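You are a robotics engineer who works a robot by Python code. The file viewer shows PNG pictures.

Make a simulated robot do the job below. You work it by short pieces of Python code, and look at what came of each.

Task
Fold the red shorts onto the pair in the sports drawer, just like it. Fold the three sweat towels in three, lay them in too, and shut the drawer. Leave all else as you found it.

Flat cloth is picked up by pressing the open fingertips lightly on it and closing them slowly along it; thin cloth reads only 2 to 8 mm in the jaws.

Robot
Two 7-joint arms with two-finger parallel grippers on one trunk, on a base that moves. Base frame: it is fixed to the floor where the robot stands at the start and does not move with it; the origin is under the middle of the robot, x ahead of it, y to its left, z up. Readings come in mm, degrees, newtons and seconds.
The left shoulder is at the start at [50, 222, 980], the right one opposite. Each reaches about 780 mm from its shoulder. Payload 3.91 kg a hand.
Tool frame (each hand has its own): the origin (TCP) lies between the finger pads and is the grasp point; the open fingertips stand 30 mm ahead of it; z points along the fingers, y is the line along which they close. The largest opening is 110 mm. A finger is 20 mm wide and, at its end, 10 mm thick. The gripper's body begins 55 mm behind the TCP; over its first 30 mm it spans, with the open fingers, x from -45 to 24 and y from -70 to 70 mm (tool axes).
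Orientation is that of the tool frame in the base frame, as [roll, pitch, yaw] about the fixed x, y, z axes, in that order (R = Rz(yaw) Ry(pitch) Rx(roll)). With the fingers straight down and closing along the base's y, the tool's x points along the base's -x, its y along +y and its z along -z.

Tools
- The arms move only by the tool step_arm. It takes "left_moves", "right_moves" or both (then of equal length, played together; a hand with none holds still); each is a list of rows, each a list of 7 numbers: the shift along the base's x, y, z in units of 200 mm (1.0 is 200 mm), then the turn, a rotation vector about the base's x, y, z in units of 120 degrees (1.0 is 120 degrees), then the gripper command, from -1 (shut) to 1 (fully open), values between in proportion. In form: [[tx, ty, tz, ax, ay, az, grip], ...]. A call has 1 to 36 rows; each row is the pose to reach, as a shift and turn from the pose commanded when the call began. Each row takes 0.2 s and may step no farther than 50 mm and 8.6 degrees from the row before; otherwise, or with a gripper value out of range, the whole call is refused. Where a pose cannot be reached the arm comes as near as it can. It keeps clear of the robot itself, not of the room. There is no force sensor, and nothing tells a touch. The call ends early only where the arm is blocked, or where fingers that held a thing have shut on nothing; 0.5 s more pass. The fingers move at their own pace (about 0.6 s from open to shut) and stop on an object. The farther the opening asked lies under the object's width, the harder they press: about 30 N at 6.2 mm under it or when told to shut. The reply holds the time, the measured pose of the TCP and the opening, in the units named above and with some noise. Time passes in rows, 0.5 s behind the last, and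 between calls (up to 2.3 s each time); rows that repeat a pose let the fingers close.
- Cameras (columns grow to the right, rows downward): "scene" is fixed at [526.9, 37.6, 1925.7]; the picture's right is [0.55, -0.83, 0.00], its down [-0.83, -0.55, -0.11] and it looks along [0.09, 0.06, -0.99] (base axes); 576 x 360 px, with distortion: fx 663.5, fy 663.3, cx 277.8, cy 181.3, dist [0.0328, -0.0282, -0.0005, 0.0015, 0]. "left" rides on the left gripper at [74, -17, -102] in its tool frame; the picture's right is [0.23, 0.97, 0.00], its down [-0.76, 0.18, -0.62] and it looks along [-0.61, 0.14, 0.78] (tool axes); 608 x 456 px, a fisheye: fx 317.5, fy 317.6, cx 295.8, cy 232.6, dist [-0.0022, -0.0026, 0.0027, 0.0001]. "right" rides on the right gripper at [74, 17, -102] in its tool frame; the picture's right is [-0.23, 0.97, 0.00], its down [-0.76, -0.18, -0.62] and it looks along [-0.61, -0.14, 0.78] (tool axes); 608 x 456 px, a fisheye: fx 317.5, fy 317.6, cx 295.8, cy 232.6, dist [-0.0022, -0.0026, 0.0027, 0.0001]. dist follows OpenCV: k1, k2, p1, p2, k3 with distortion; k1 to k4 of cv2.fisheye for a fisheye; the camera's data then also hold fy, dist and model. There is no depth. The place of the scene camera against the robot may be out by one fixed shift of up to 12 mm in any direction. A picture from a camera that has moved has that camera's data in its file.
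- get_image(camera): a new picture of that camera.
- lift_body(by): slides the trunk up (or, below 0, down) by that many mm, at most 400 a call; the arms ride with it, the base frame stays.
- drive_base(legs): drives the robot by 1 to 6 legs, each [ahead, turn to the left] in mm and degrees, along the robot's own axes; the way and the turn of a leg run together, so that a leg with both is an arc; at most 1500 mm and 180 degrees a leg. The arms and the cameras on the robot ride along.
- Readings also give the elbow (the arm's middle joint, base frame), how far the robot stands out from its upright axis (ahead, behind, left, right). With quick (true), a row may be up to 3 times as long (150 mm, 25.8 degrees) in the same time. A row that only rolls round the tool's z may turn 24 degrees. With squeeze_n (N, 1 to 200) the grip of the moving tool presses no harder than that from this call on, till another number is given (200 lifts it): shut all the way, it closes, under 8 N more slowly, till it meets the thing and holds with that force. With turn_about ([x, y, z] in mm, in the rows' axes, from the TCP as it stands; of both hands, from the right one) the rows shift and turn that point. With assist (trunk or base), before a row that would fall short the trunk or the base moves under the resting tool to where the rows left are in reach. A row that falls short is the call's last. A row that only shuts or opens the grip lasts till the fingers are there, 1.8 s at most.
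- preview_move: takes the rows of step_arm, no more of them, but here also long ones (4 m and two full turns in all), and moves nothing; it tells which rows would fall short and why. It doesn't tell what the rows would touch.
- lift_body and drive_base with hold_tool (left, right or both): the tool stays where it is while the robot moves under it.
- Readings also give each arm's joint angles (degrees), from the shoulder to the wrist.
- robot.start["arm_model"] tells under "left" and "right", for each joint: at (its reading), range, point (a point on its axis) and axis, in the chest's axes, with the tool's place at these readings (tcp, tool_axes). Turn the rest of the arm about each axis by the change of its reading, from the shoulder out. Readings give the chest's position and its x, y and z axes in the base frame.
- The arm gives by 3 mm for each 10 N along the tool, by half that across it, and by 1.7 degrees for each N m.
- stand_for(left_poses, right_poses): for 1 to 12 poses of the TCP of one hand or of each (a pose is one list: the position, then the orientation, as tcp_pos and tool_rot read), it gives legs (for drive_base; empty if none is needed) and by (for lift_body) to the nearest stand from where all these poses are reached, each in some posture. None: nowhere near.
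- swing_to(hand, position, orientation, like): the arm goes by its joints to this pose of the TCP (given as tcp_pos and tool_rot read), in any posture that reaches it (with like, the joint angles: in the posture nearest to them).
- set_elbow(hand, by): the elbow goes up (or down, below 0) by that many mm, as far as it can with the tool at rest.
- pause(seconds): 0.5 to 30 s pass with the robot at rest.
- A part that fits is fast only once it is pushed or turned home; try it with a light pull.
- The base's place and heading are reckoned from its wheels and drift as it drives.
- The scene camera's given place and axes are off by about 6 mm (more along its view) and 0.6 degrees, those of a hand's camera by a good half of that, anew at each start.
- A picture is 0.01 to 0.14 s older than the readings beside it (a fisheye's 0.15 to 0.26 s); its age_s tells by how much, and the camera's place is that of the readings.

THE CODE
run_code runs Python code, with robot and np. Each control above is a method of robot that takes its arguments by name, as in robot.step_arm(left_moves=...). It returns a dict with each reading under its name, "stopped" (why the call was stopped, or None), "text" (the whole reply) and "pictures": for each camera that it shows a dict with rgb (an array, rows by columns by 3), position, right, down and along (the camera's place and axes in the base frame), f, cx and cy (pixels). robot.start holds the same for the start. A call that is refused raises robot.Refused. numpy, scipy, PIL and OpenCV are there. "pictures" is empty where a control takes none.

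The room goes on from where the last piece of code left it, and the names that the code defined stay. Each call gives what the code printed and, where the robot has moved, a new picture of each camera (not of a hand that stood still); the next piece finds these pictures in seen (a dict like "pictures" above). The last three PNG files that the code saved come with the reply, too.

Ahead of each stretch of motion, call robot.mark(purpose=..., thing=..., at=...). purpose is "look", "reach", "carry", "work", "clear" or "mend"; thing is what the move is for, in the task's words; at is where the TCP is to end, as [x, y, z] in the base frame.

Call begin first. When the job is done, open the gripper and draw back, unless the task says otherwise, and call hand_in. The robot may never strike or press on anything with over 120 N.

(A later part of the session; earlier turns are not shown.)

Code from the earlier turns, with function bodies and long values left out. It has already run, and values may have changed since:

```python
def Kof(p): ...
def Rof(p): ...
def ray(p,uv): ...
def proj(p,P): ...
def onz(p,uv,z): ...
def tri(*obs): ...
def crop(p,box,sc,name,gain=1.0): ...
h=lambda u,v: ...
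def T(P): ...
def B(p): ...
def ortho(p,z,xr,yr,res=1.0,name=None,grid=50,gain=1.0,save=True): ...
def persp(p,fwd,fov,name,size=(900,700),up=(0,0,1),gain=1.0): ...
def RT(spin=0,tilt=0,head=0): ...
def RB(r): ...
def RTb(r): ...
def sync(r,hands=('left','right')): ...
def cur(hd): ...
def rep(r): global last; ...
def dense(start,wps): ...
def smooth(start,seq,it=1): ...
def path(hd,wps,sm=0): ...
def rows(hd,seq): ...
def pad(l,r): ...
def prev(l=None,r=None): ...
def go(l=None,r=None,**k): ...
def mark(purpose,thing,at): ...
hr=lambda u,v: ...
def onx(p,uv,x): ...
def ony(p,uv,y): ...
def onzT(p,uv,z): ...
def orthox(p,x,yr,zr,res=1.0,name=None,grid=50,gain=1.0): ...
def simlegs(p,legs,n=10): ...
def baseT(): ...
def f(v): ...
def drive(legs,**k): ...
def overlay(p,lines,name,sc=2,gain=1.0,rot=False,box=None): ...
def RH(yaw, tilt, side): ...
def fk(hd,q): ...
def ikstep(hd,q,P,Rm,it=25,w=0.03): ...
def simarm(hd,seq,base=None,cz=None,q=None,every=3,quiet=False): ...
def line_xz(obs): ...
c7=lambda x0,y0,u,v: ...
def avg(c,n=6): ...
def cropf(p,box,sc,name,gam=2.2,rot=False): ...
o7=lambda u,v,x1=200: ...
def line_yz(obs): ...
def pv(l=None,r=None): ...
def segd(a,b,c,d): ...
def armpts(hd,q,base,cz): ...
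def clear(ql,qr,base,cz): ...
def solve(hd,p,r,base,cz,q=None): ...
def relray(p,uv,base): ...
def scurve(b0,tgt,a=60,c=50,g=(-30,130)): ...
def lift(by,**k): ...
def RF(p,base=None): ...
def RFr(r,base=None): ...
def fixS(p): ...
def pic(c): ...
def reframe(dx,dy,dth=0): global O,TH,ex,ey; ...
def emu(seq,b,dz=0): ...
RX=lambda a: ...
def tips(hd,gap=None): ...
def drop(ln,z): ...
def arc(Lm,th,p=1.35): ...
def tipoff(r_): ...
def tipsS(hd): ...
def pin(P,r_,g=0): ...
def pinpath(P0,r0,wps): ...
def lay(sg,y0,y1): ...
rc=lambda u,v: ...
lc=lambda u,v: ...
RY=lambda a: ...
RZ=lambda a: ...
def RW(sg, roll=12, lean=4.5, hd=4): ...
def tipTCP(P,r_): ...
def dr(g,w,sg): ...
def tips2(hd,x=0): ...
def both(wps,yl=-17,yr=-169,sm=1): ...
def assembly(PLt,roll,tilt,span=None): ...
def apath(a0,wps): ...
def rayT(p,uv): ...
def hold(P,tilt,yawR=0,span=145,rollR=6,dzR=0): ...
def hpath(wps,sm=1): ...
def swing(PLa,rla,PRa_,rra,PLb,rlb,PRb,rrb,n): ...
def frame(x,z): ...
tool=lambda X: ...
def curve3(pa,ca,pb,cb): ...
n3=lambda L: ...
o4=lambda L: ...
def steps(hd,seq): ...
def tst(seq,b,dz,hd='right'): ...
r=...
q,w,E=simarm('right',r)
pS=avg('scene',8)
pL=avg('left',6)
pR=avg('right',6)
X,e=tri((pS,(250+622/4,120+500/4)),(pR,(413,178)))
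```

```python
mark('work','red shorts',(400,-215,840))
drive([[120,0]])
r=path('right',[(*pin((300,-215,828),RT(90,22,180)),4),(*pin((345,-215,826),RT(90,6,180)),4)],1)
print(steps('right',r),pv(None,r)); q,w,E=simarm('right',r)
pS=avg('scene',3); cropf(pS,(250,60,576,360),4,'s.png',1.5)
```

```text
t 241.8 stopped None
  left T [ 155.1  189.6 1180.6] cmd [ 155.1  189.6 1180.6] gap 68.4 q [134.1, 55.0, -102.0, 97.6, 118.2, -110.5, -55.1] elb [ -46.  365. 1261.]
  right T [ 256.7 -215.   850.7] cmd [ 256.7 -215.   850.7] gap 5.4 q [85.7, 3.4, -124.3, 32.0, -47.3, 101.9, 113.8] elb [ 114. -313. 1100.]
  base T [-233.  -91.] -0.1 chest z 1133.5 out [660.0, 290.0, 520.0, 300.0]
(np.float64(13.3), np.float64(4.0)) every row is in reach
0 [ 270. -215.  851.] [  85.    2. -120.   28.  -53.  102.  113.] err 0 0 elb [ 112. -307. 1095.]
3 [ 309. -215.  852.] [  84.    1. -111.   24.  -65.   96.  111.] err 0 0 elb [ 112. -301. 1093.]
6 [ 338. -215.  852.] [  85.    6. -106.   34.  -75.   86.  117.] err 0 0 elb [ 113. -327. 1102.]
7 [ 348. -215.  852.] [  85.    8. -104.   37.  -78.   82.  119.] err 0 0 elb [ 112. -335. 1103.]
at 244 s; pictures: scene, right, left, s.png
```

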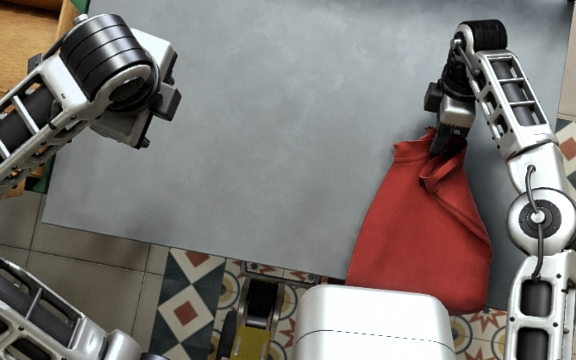

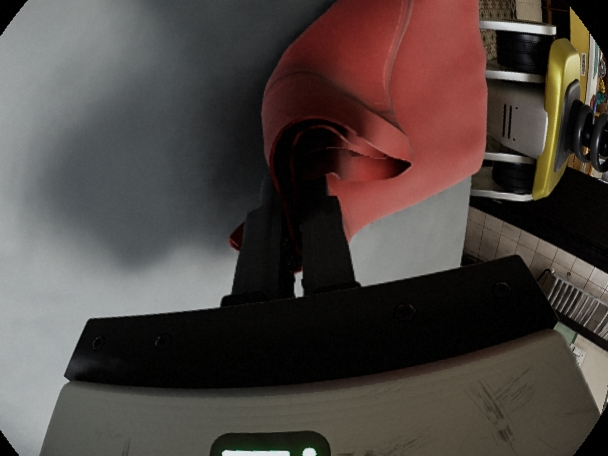

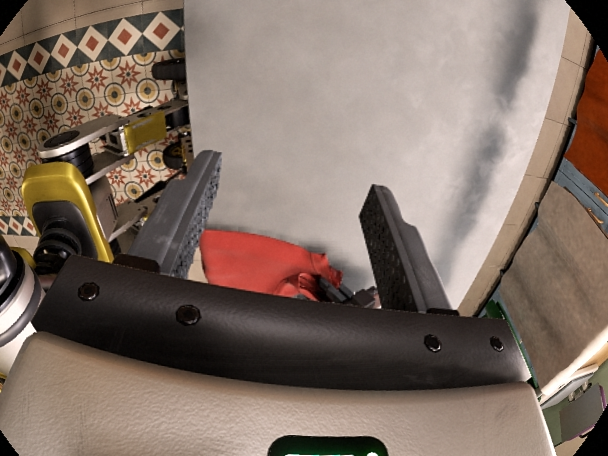

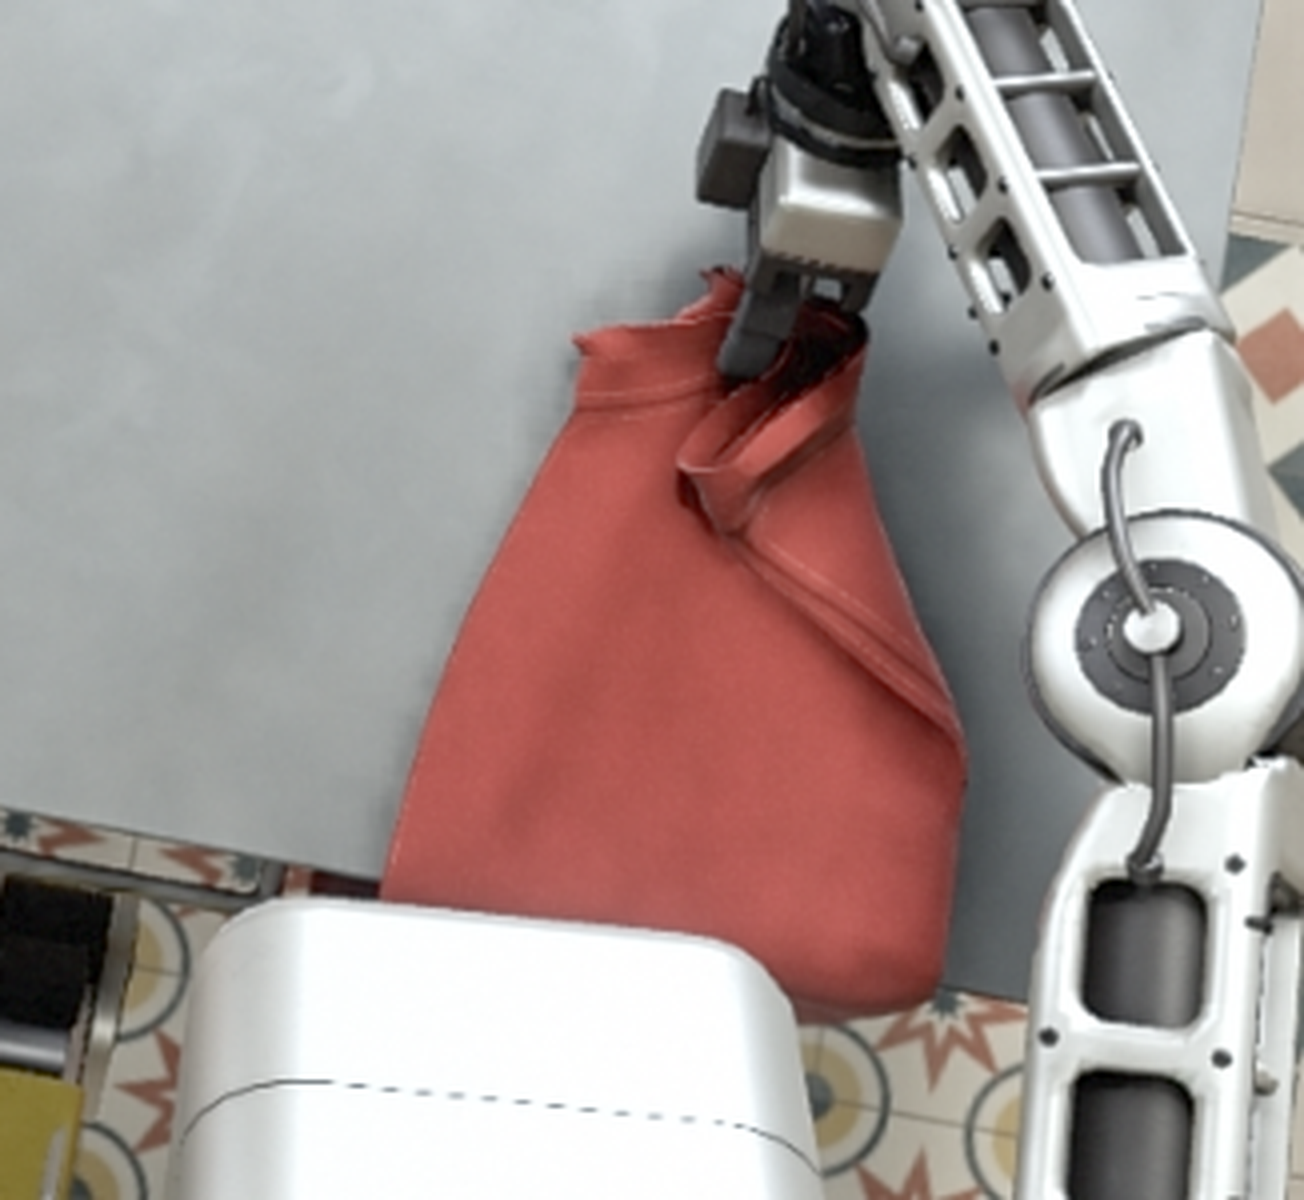

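```python
r=path('right',[(*pin((300,-215,826),RT(90,22,180)),4),(*pin((345,-215,820),RT(90,8,180)),4),(*pin((378,-215,814),RT(90,-3,180)),3)],1)
print(steps('right',r),pv(None,r)); q,w,E=simarm('right',r)
if w<3:
    o=go(None,r)
    pS=avg('scene',5); pL=avg('left',3); pR=avg('right',5)
    cropf(pS,(250,40,576,340),4,'s.png',1.5); cropf(pL,(150,100,450,330),4,'l.png',1.5); cropf(pR,(200,0,608,330),3,'r.png',1.8)
```

```text
(np.float64(13.3), np.float64(3.7)) every row is in reach
0 [ 270. -215.  851.] [  84.    2. -120.   28.  -53.  102.  113.] err 0 0 elb [ 112. -307. 1095.]
3 [ 309. -215.  850.] [  83.    1. -111.   23.  -66.   96.  111.] err 0 0 elb [ 111. -298. 1091.]
6 [ 339. -215.  847.] [  83.    4. -105.   28.  -75.   87.  114.] err 0 0 elb [ 112. -313. 1094.]
9 [ 367. -215.  842.] [  83.    7. -102.   35.  -83.   78.  118.] err 0 0 elb [ 112. -329. 1094.]
10 [ 377. -215.  840.] [  83.    8. -101.   37.  -86.   74.  119.] err 0 0 elb [ 111. -334. 1092.]
t 246.9 stopped None
  left T [ 155.1  189.8 1180.8] cmd [ 155.1  189.6 1180.6] gap 68.4 q [134.1, 55.0, -102.0, 97.6, 118.2, -110.5, -55.1] elb [ -46.  365. 1261.]
  right T [ 376.8 -215.1  842.1] cmd [ 376.6 -215.   840. ] gap 5.4 q [90.6, 4.9, -127.0, 37.2, -60.2, 66.9, 117.1] elb [ 117. -321. 1125.]
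  base T [-233.  -91.] -0.1 chest z 1133.6 out [660.0, 290.0, 520.0, 300.0]
at 249 s; pictures: scene, right, s.png, l.png, r.png
```

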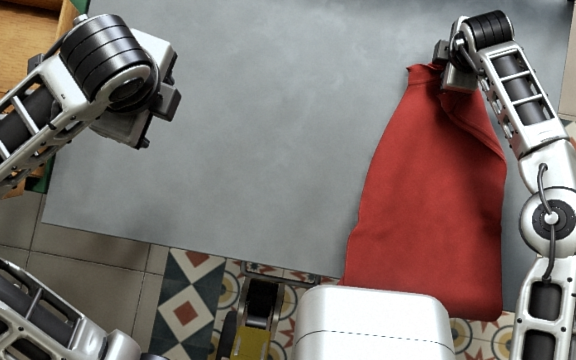

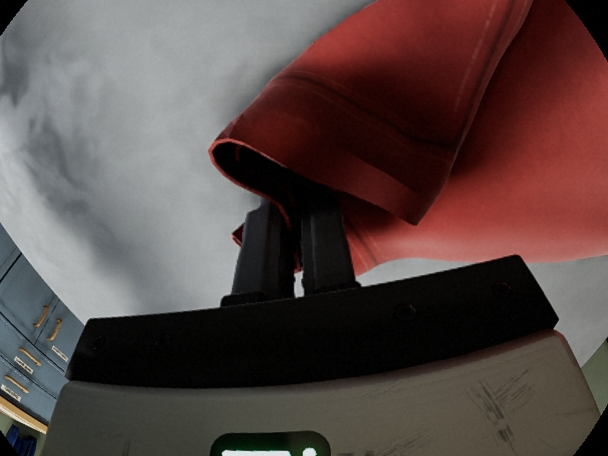

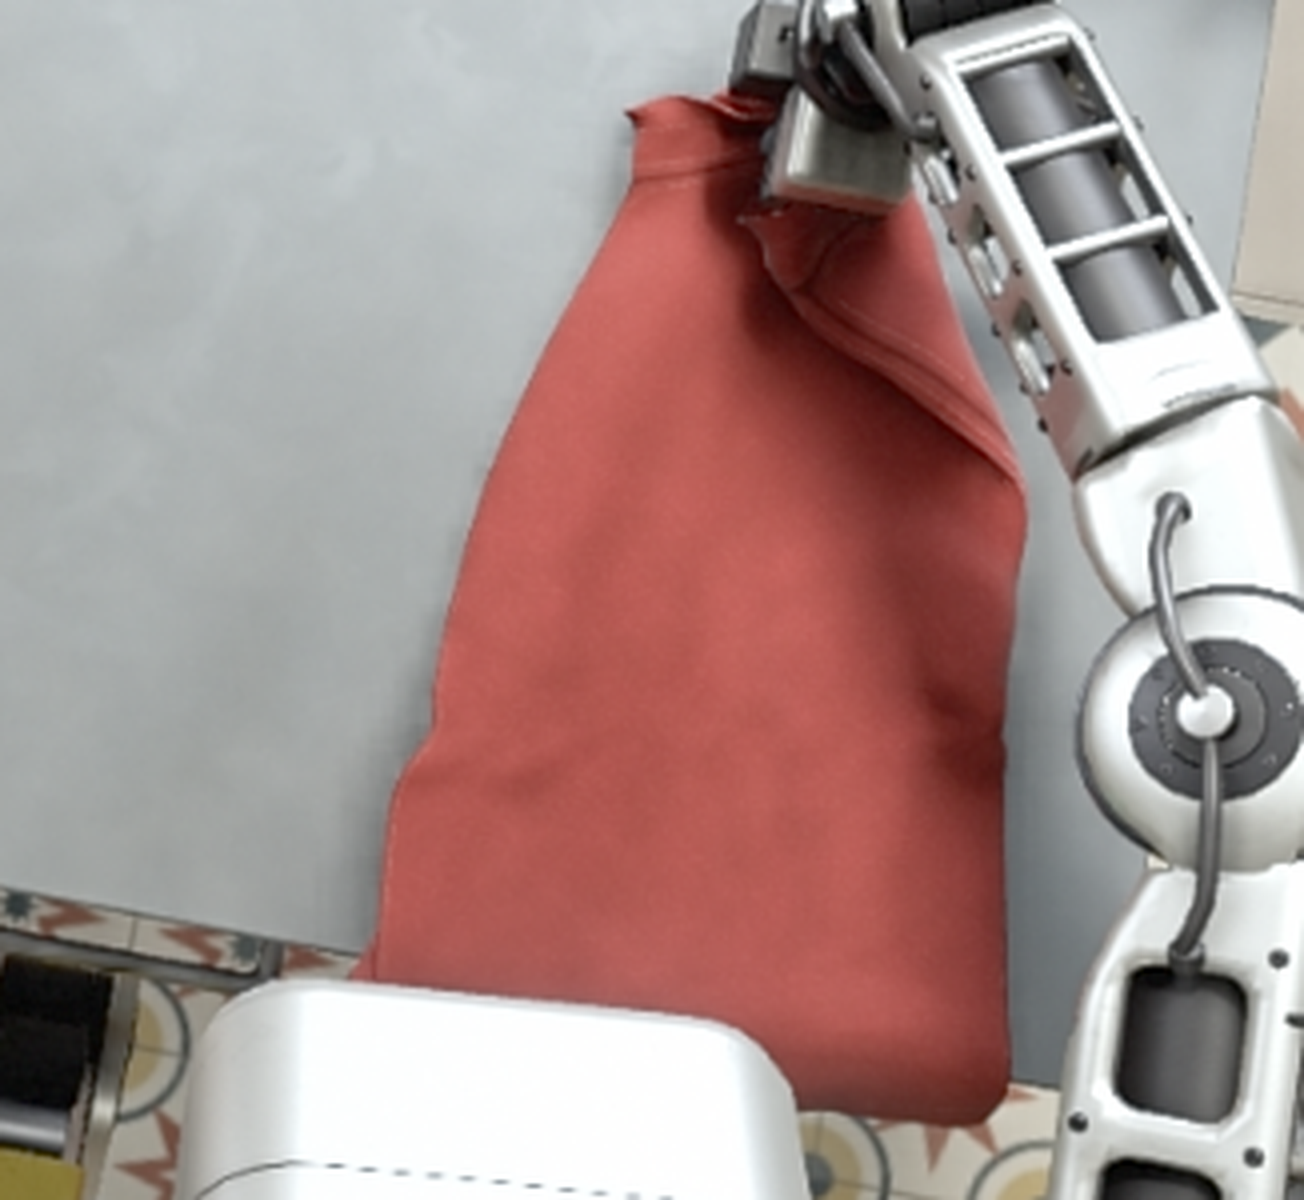

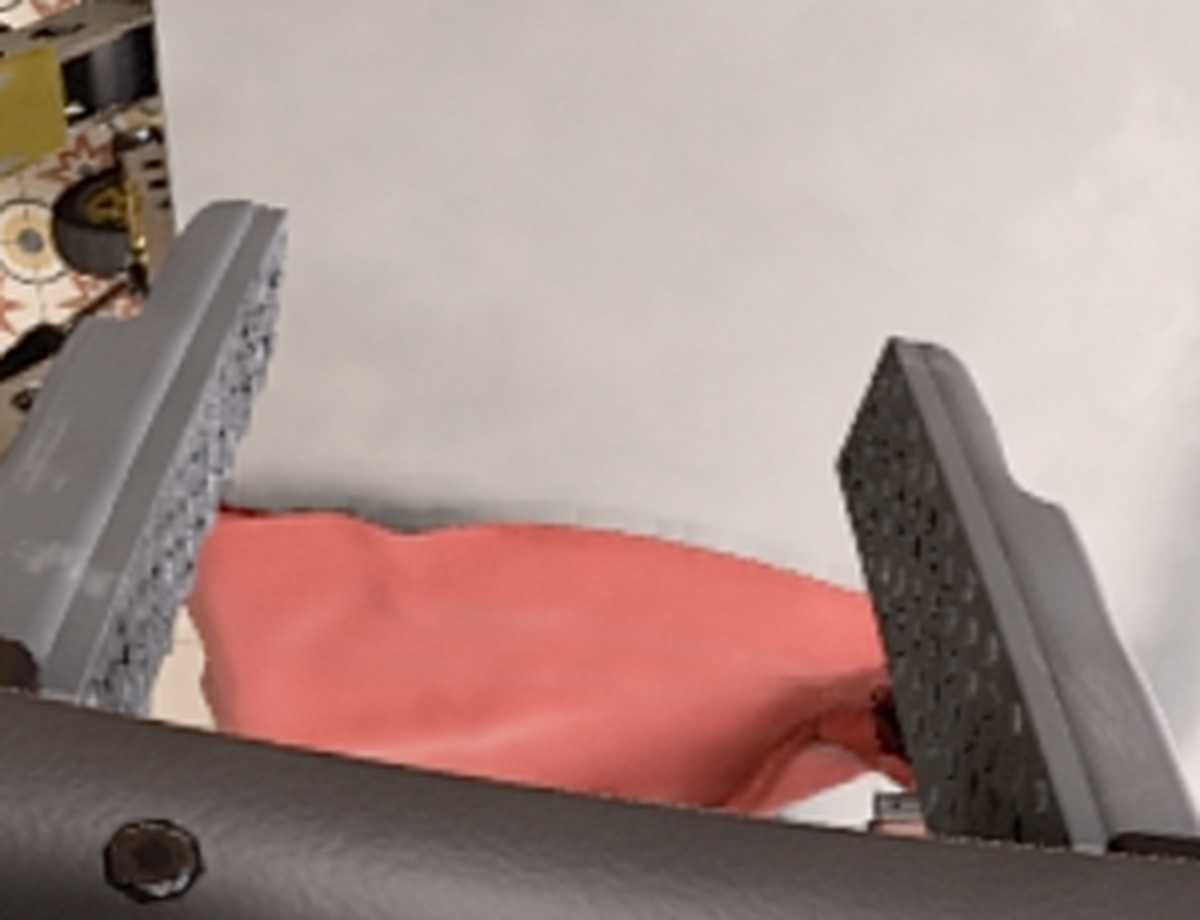

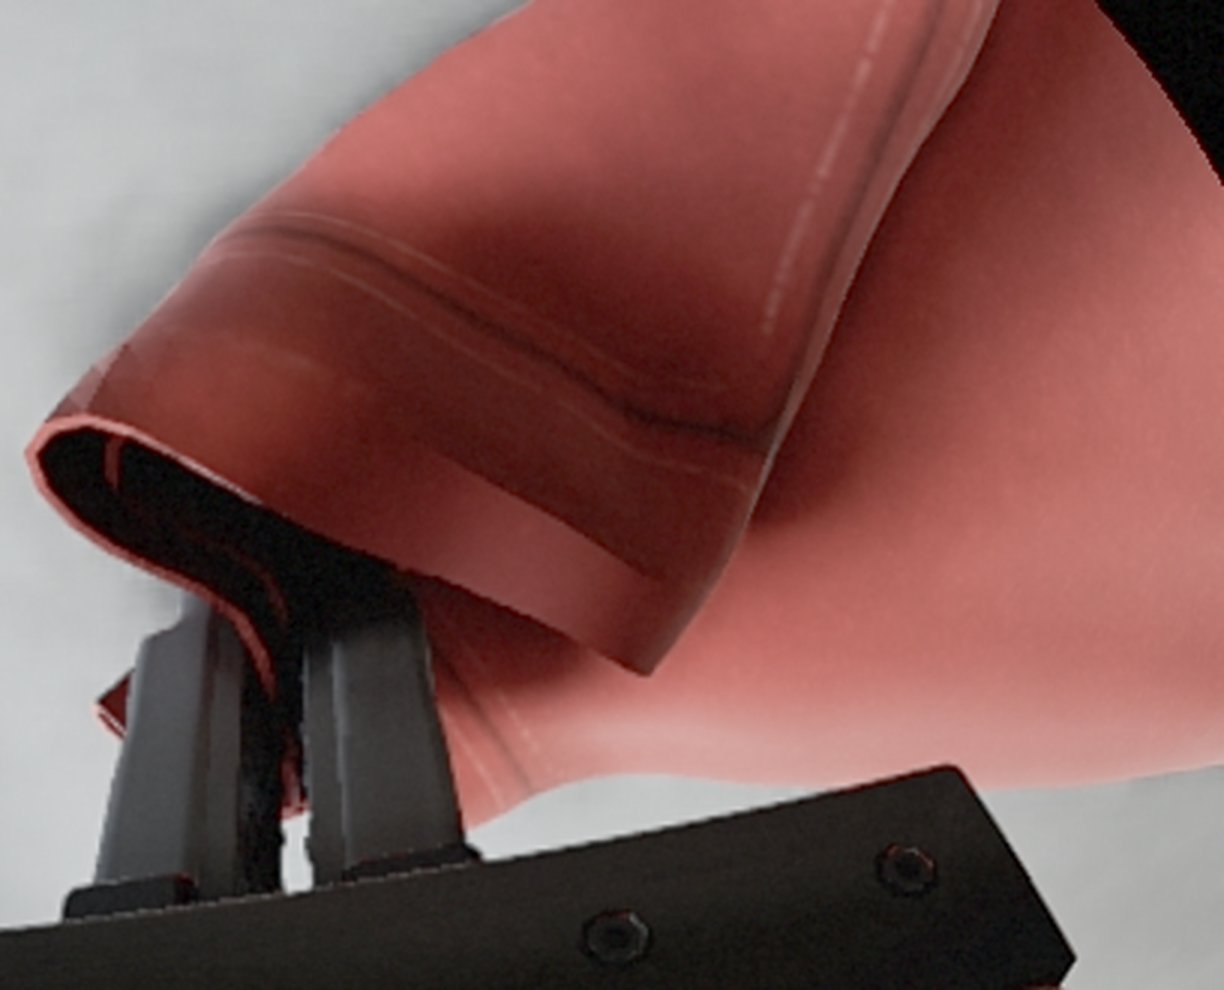

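```python
pS=avg('scene',8); pR=avg('right',5); pL=avg('left',5)
ortho(pS,805,(-100,500),(-440,20),0.5,'s.png',gain=1.5)
ortho(pL,803,(-150,450),(-440,20),0.6,'l.png',gain=1.3)
cropf(pR,(0,0,608,456),2,'r.png',2.2)
```

```text
at 249 s; pictures: s.png, l.png, r.png
```

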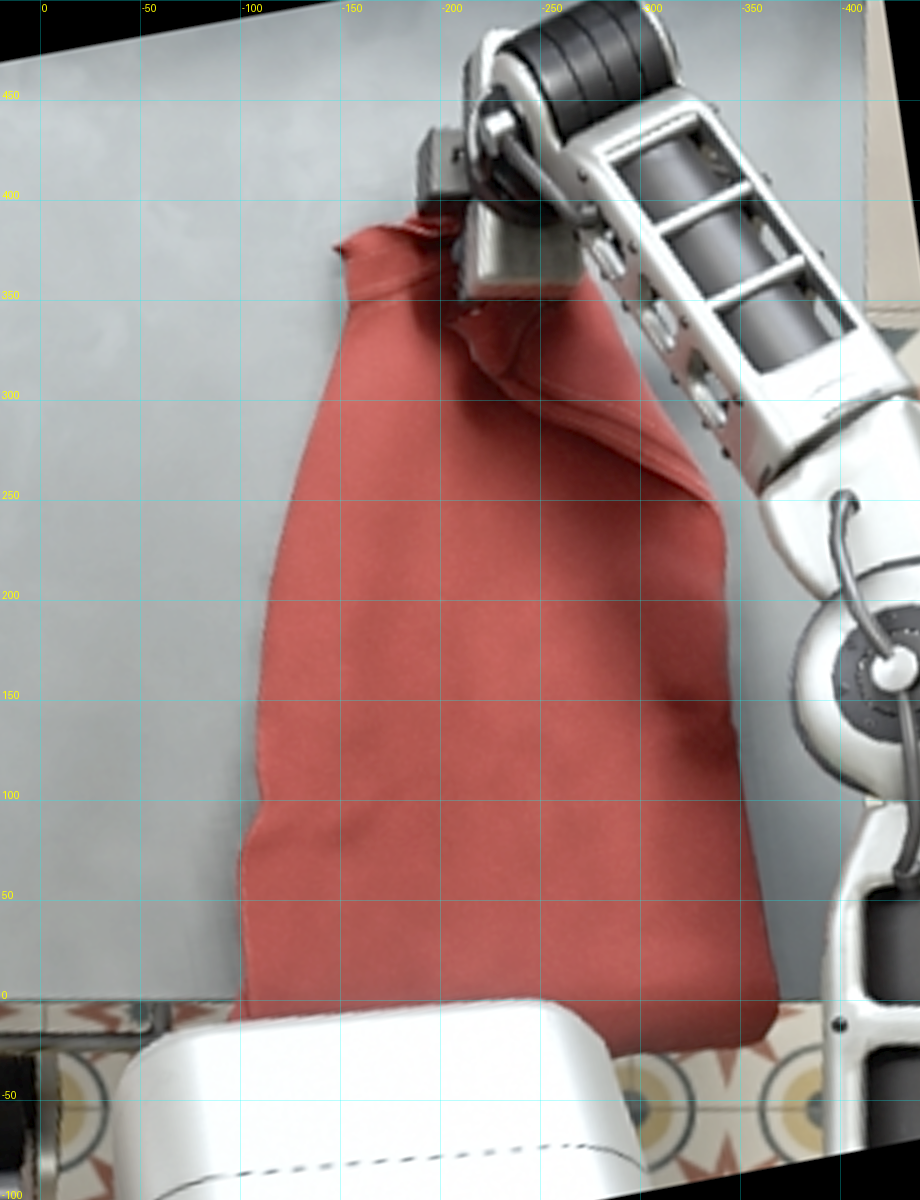

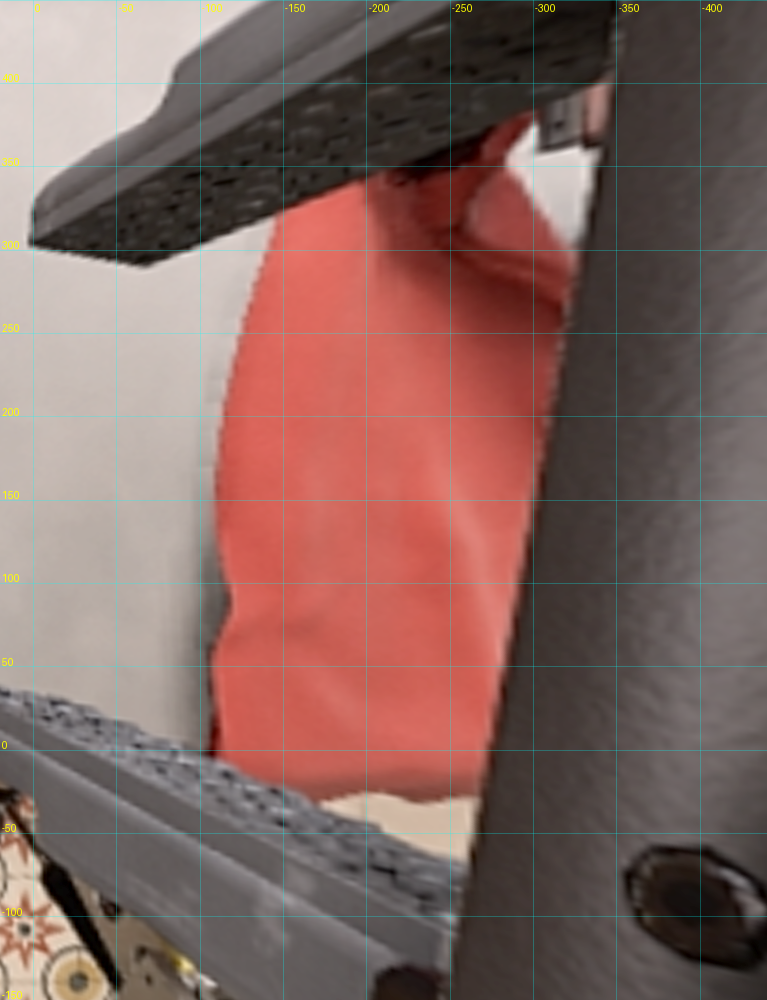

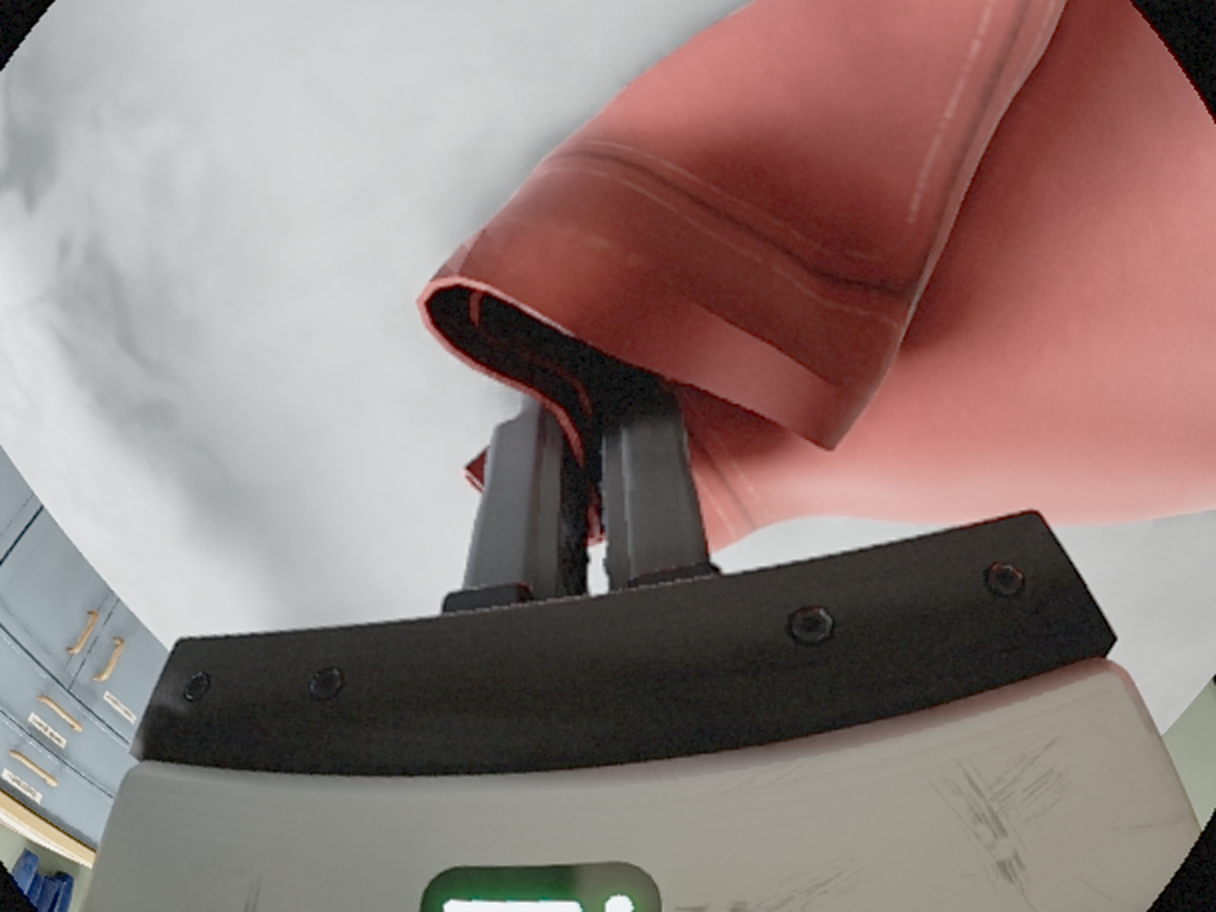

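```python
r=path('right',[(*pin((388,-228,811),RT(90,-4,180)),2),(*pin((402,-262,810),RT(90,-6,180)),5)],1)
print(steps('right',r),pv(None,r)); q,w,E=simarm('right',r)
if w<3:
    mark('work','red shorts',r[-1][0]); o=go(None,r)
    pS=avg('scene',5); pL=avg('left',3); pR=avg('right',5)
    ortho(pS,805,(-100,500),(-440,20),0.5,'s.png',gain=1.5); cropf(pR,(0,0,608,456),2,'r.png',2.2)
```

```text
(np.float64(8.2), np.float64(0.5)) every row is in reach
0 [ 381. -222.  838.] [  88.    6. -121.   35.  -66.   68.  116.] err 0 0 elb [ 114. -325. 1114.]
3 [ 391. -242.  837.] [  84.    8. -109.   33.  -78.   70.  114.] err 0 0 elb [ 112. -336. 1098.]
6 [ 399. -262.  836.] [  82.   10. -102.   31.  -84.   71.  112.] err 0 0 elb [ 110. -344. 1090.]
t 250.6 stopped None
  left T [ 154.8  190.  1180.9] cmd [ 155.1  189.6 1180.6] gap 68.4 q [134.1, 55.0, -102.0, 97.6, 118.2, -110.5, -55.1] elb [ -46.  365. 1261.]
  right T [ 399.  -260.7  839.6] cmd [ 399.3 -262.   835.9] gap 5.4 q [88.7, 7.8, -126.3, 32.3, -60.9, 64.8, 110.5] elb [ 115. -336. 1115.]
  base T [-233.  -91.] -0.1 chest z 1133.6 out [680.0, 290.0, 520.0, 320.0]
at 251 s; pictures: scene, right, s.png, r.png
```

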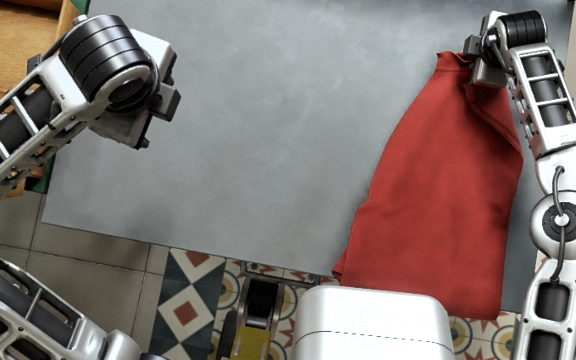

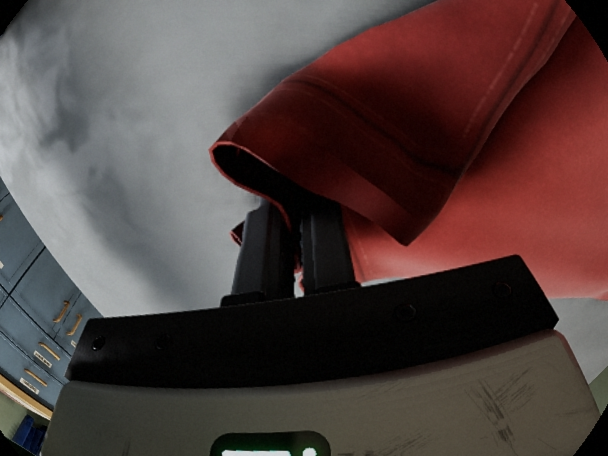

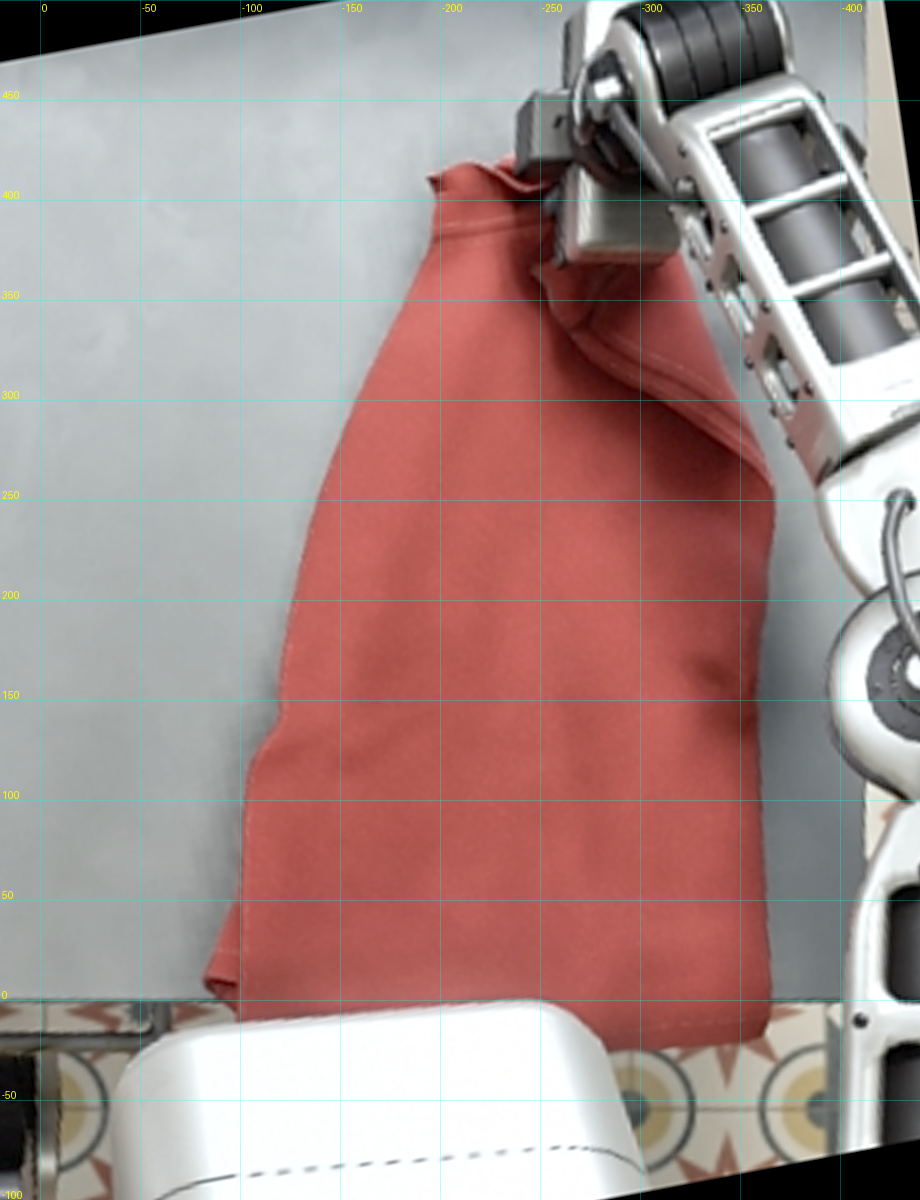

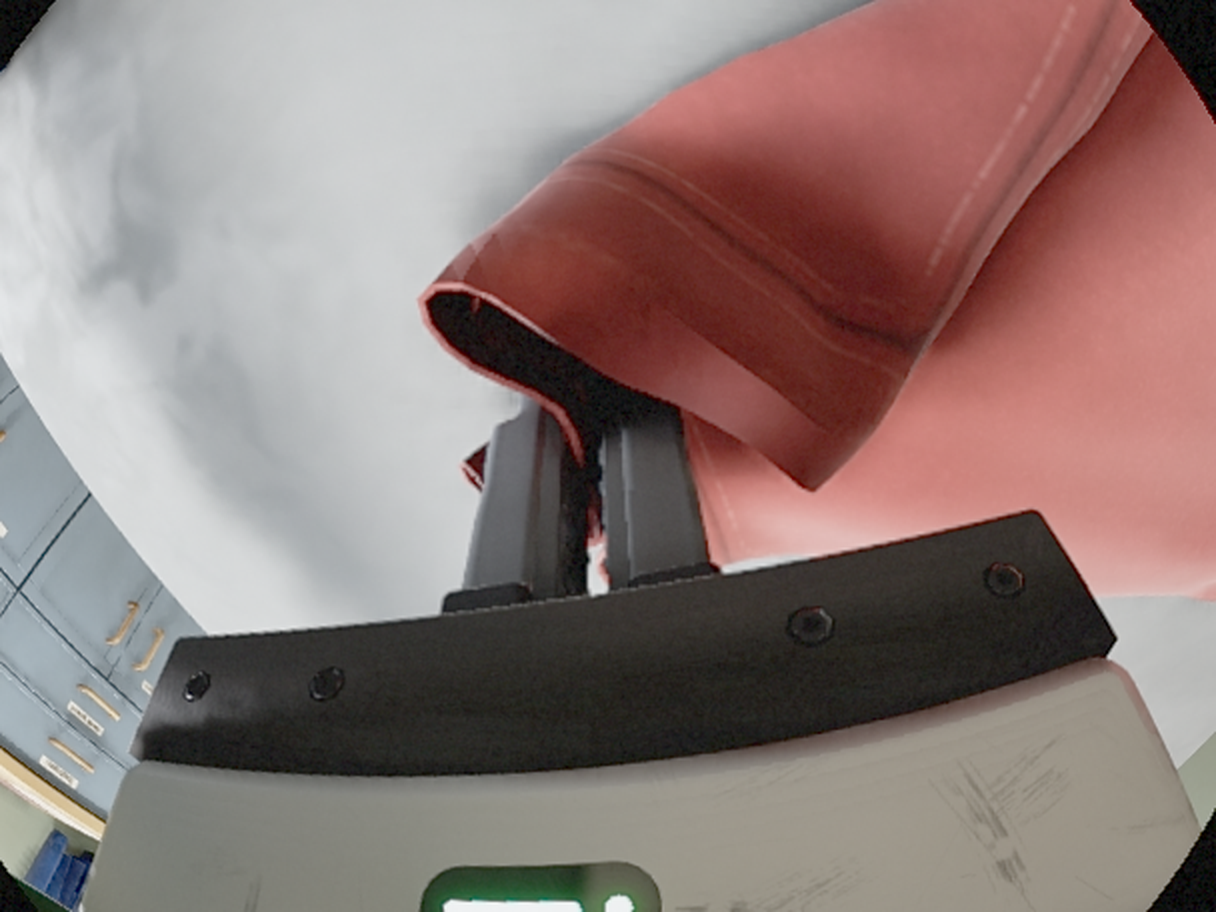

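```python
rr=RT(90,-6,180)
r=path('right',[(*pin((402,-262,815),rr,0),1),(*pin((411,-262,817),rr,24),3),(*pin((411,-262,850),rr,24),2),(*pin((385,-262,930),RT(90,0,180),50),3)],0)
print(steps('right',r),pv(None,r)); q,w,E=simarm('right',r)
if w<3:
    mark('clear','red shorts',r[-1][0]); o=go(None,r)
    pS=avg('scene',5); pL=avg('left',3); pR=avg('right',5)
    ortho(pS,805,(-100,500),(-440,20),0.5,'s.png',gain=1.5); cropf(pR,(0,0,608,456),2,'r.png',2.2)
```

```text
(np.float64(27.8), np.float64(2.0)) every row is in reach
0 [ 399. -262.  841.] [  87.    8. -120.   32.  -67.   67.  111.] err 0 0 elb [ 113. -339. 1110.]
3 [ 408. -262.  843.] [  83.    5. -108.   22.  -77.   71.  106.] err 0 0 elb [ 112. -321. 1092.]
6 [ 401. -262.  903.] [  89.   10. -101.   32.  -82.   79.  111.] err 0 0 elb [ 113. -347. 1124.]
8 [ 385. -262.  956.] [ 94.  12. -99.  35. -81.  88. 113.] err 0 0 elb [ 112. -355. 1151.]
t 253.7 stopped None
  left T [ 155.3  189.7 1180.8] cmd [ 155.1  189.6 1180.6] gap 68.4 q [134.1, 55.0, -102.0, 97.6, 118.2, -110.5, -55.1] elb [ -46.  365. 1261.]
  right T [ 385.1 -261.9  955.4] cmd [ 385. -262.  956.] gap 50.4 q [100.8, 10.0, -123.1, 36.0, -58.1, 81.4, 110.4] elb [ 111. -347. 1178.]
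  base T [-233.  -91.] -0.1 chest z 1133.6 out [670.0, 290.0, 520.0, 330.0]
at 254 s; pictures: scene, right, s.png, r.png
```

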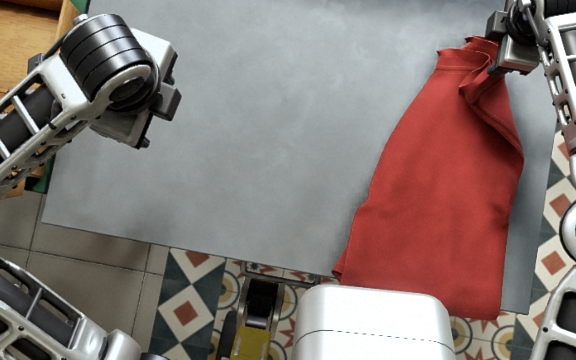

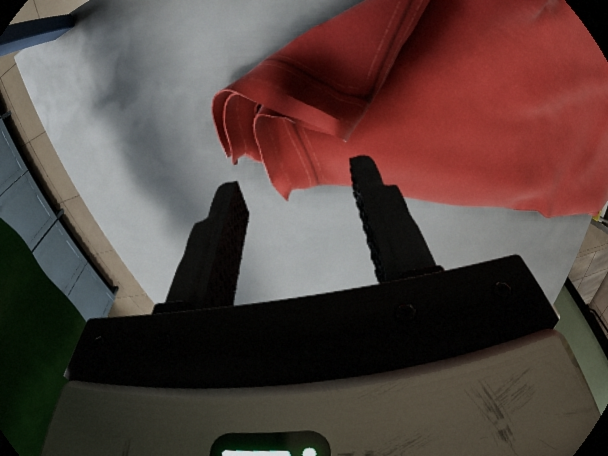

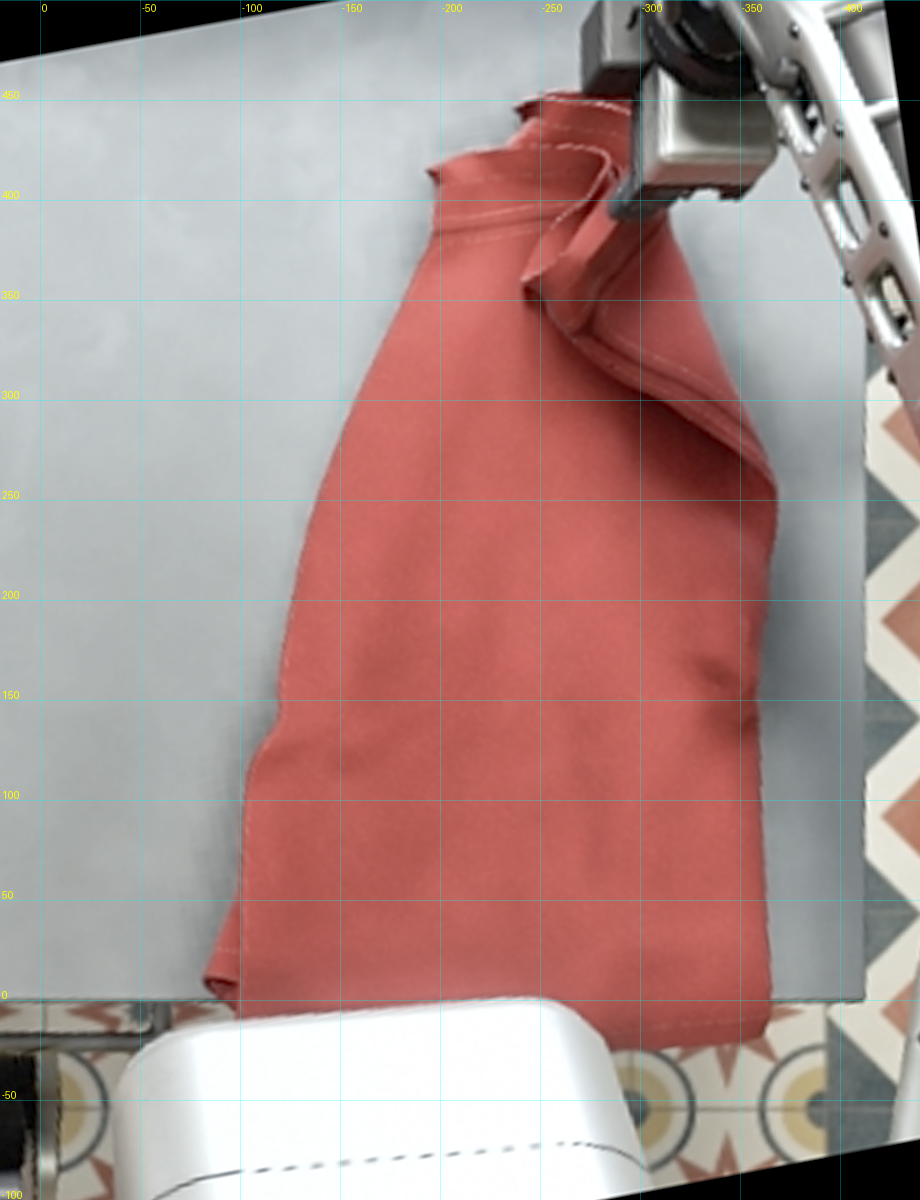

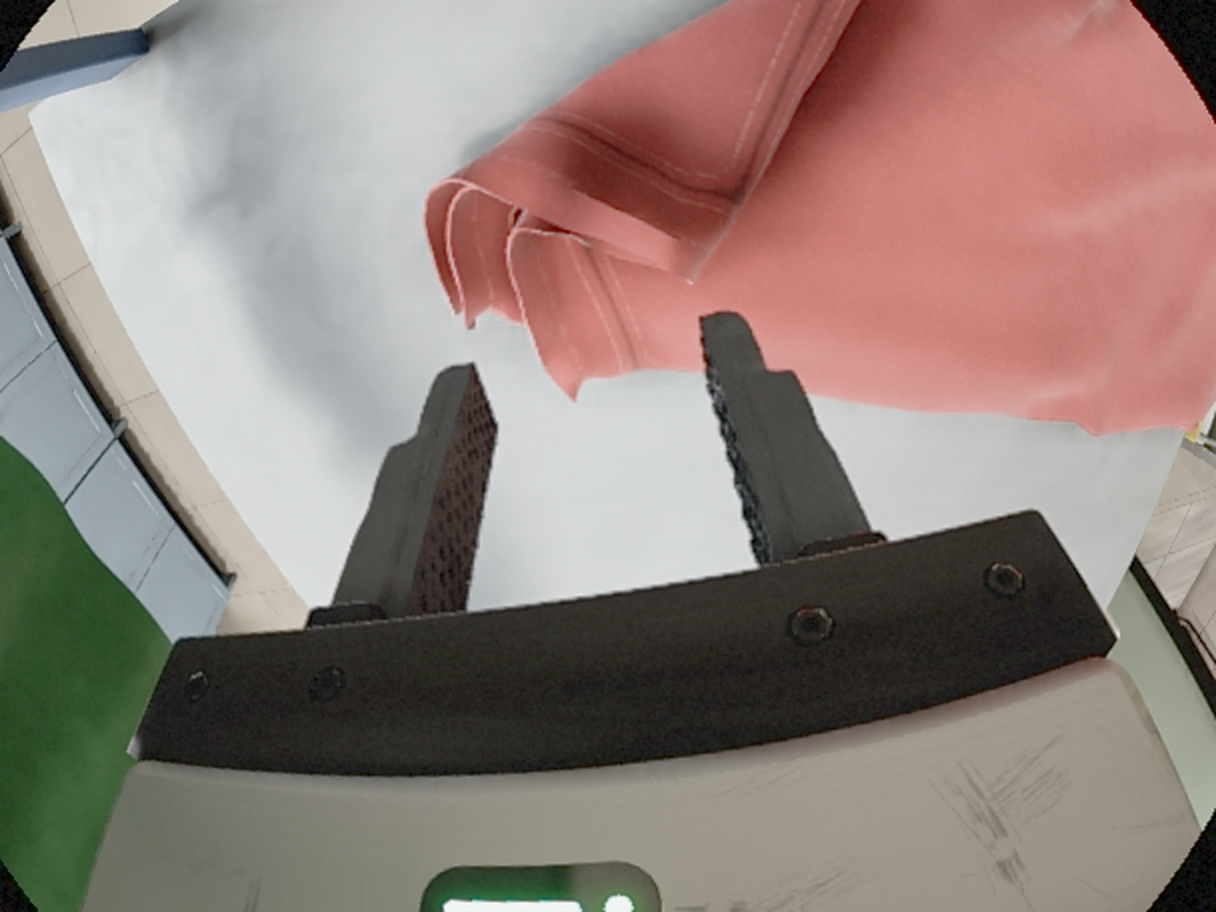

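```python
pS=avg('scene',8); pR=avg('right',6); pL=avg('left',6)
cropf(pS,(420,20,540,170),8,'s.png',1.7); cropf(pR,(190,0,450,220),5,'r.png',2.0); cropf(pL,(320,220,420,330),10,'l.png',1.6)
```

```text
at 254 s; pictures: s.png, r.png, l.png
```

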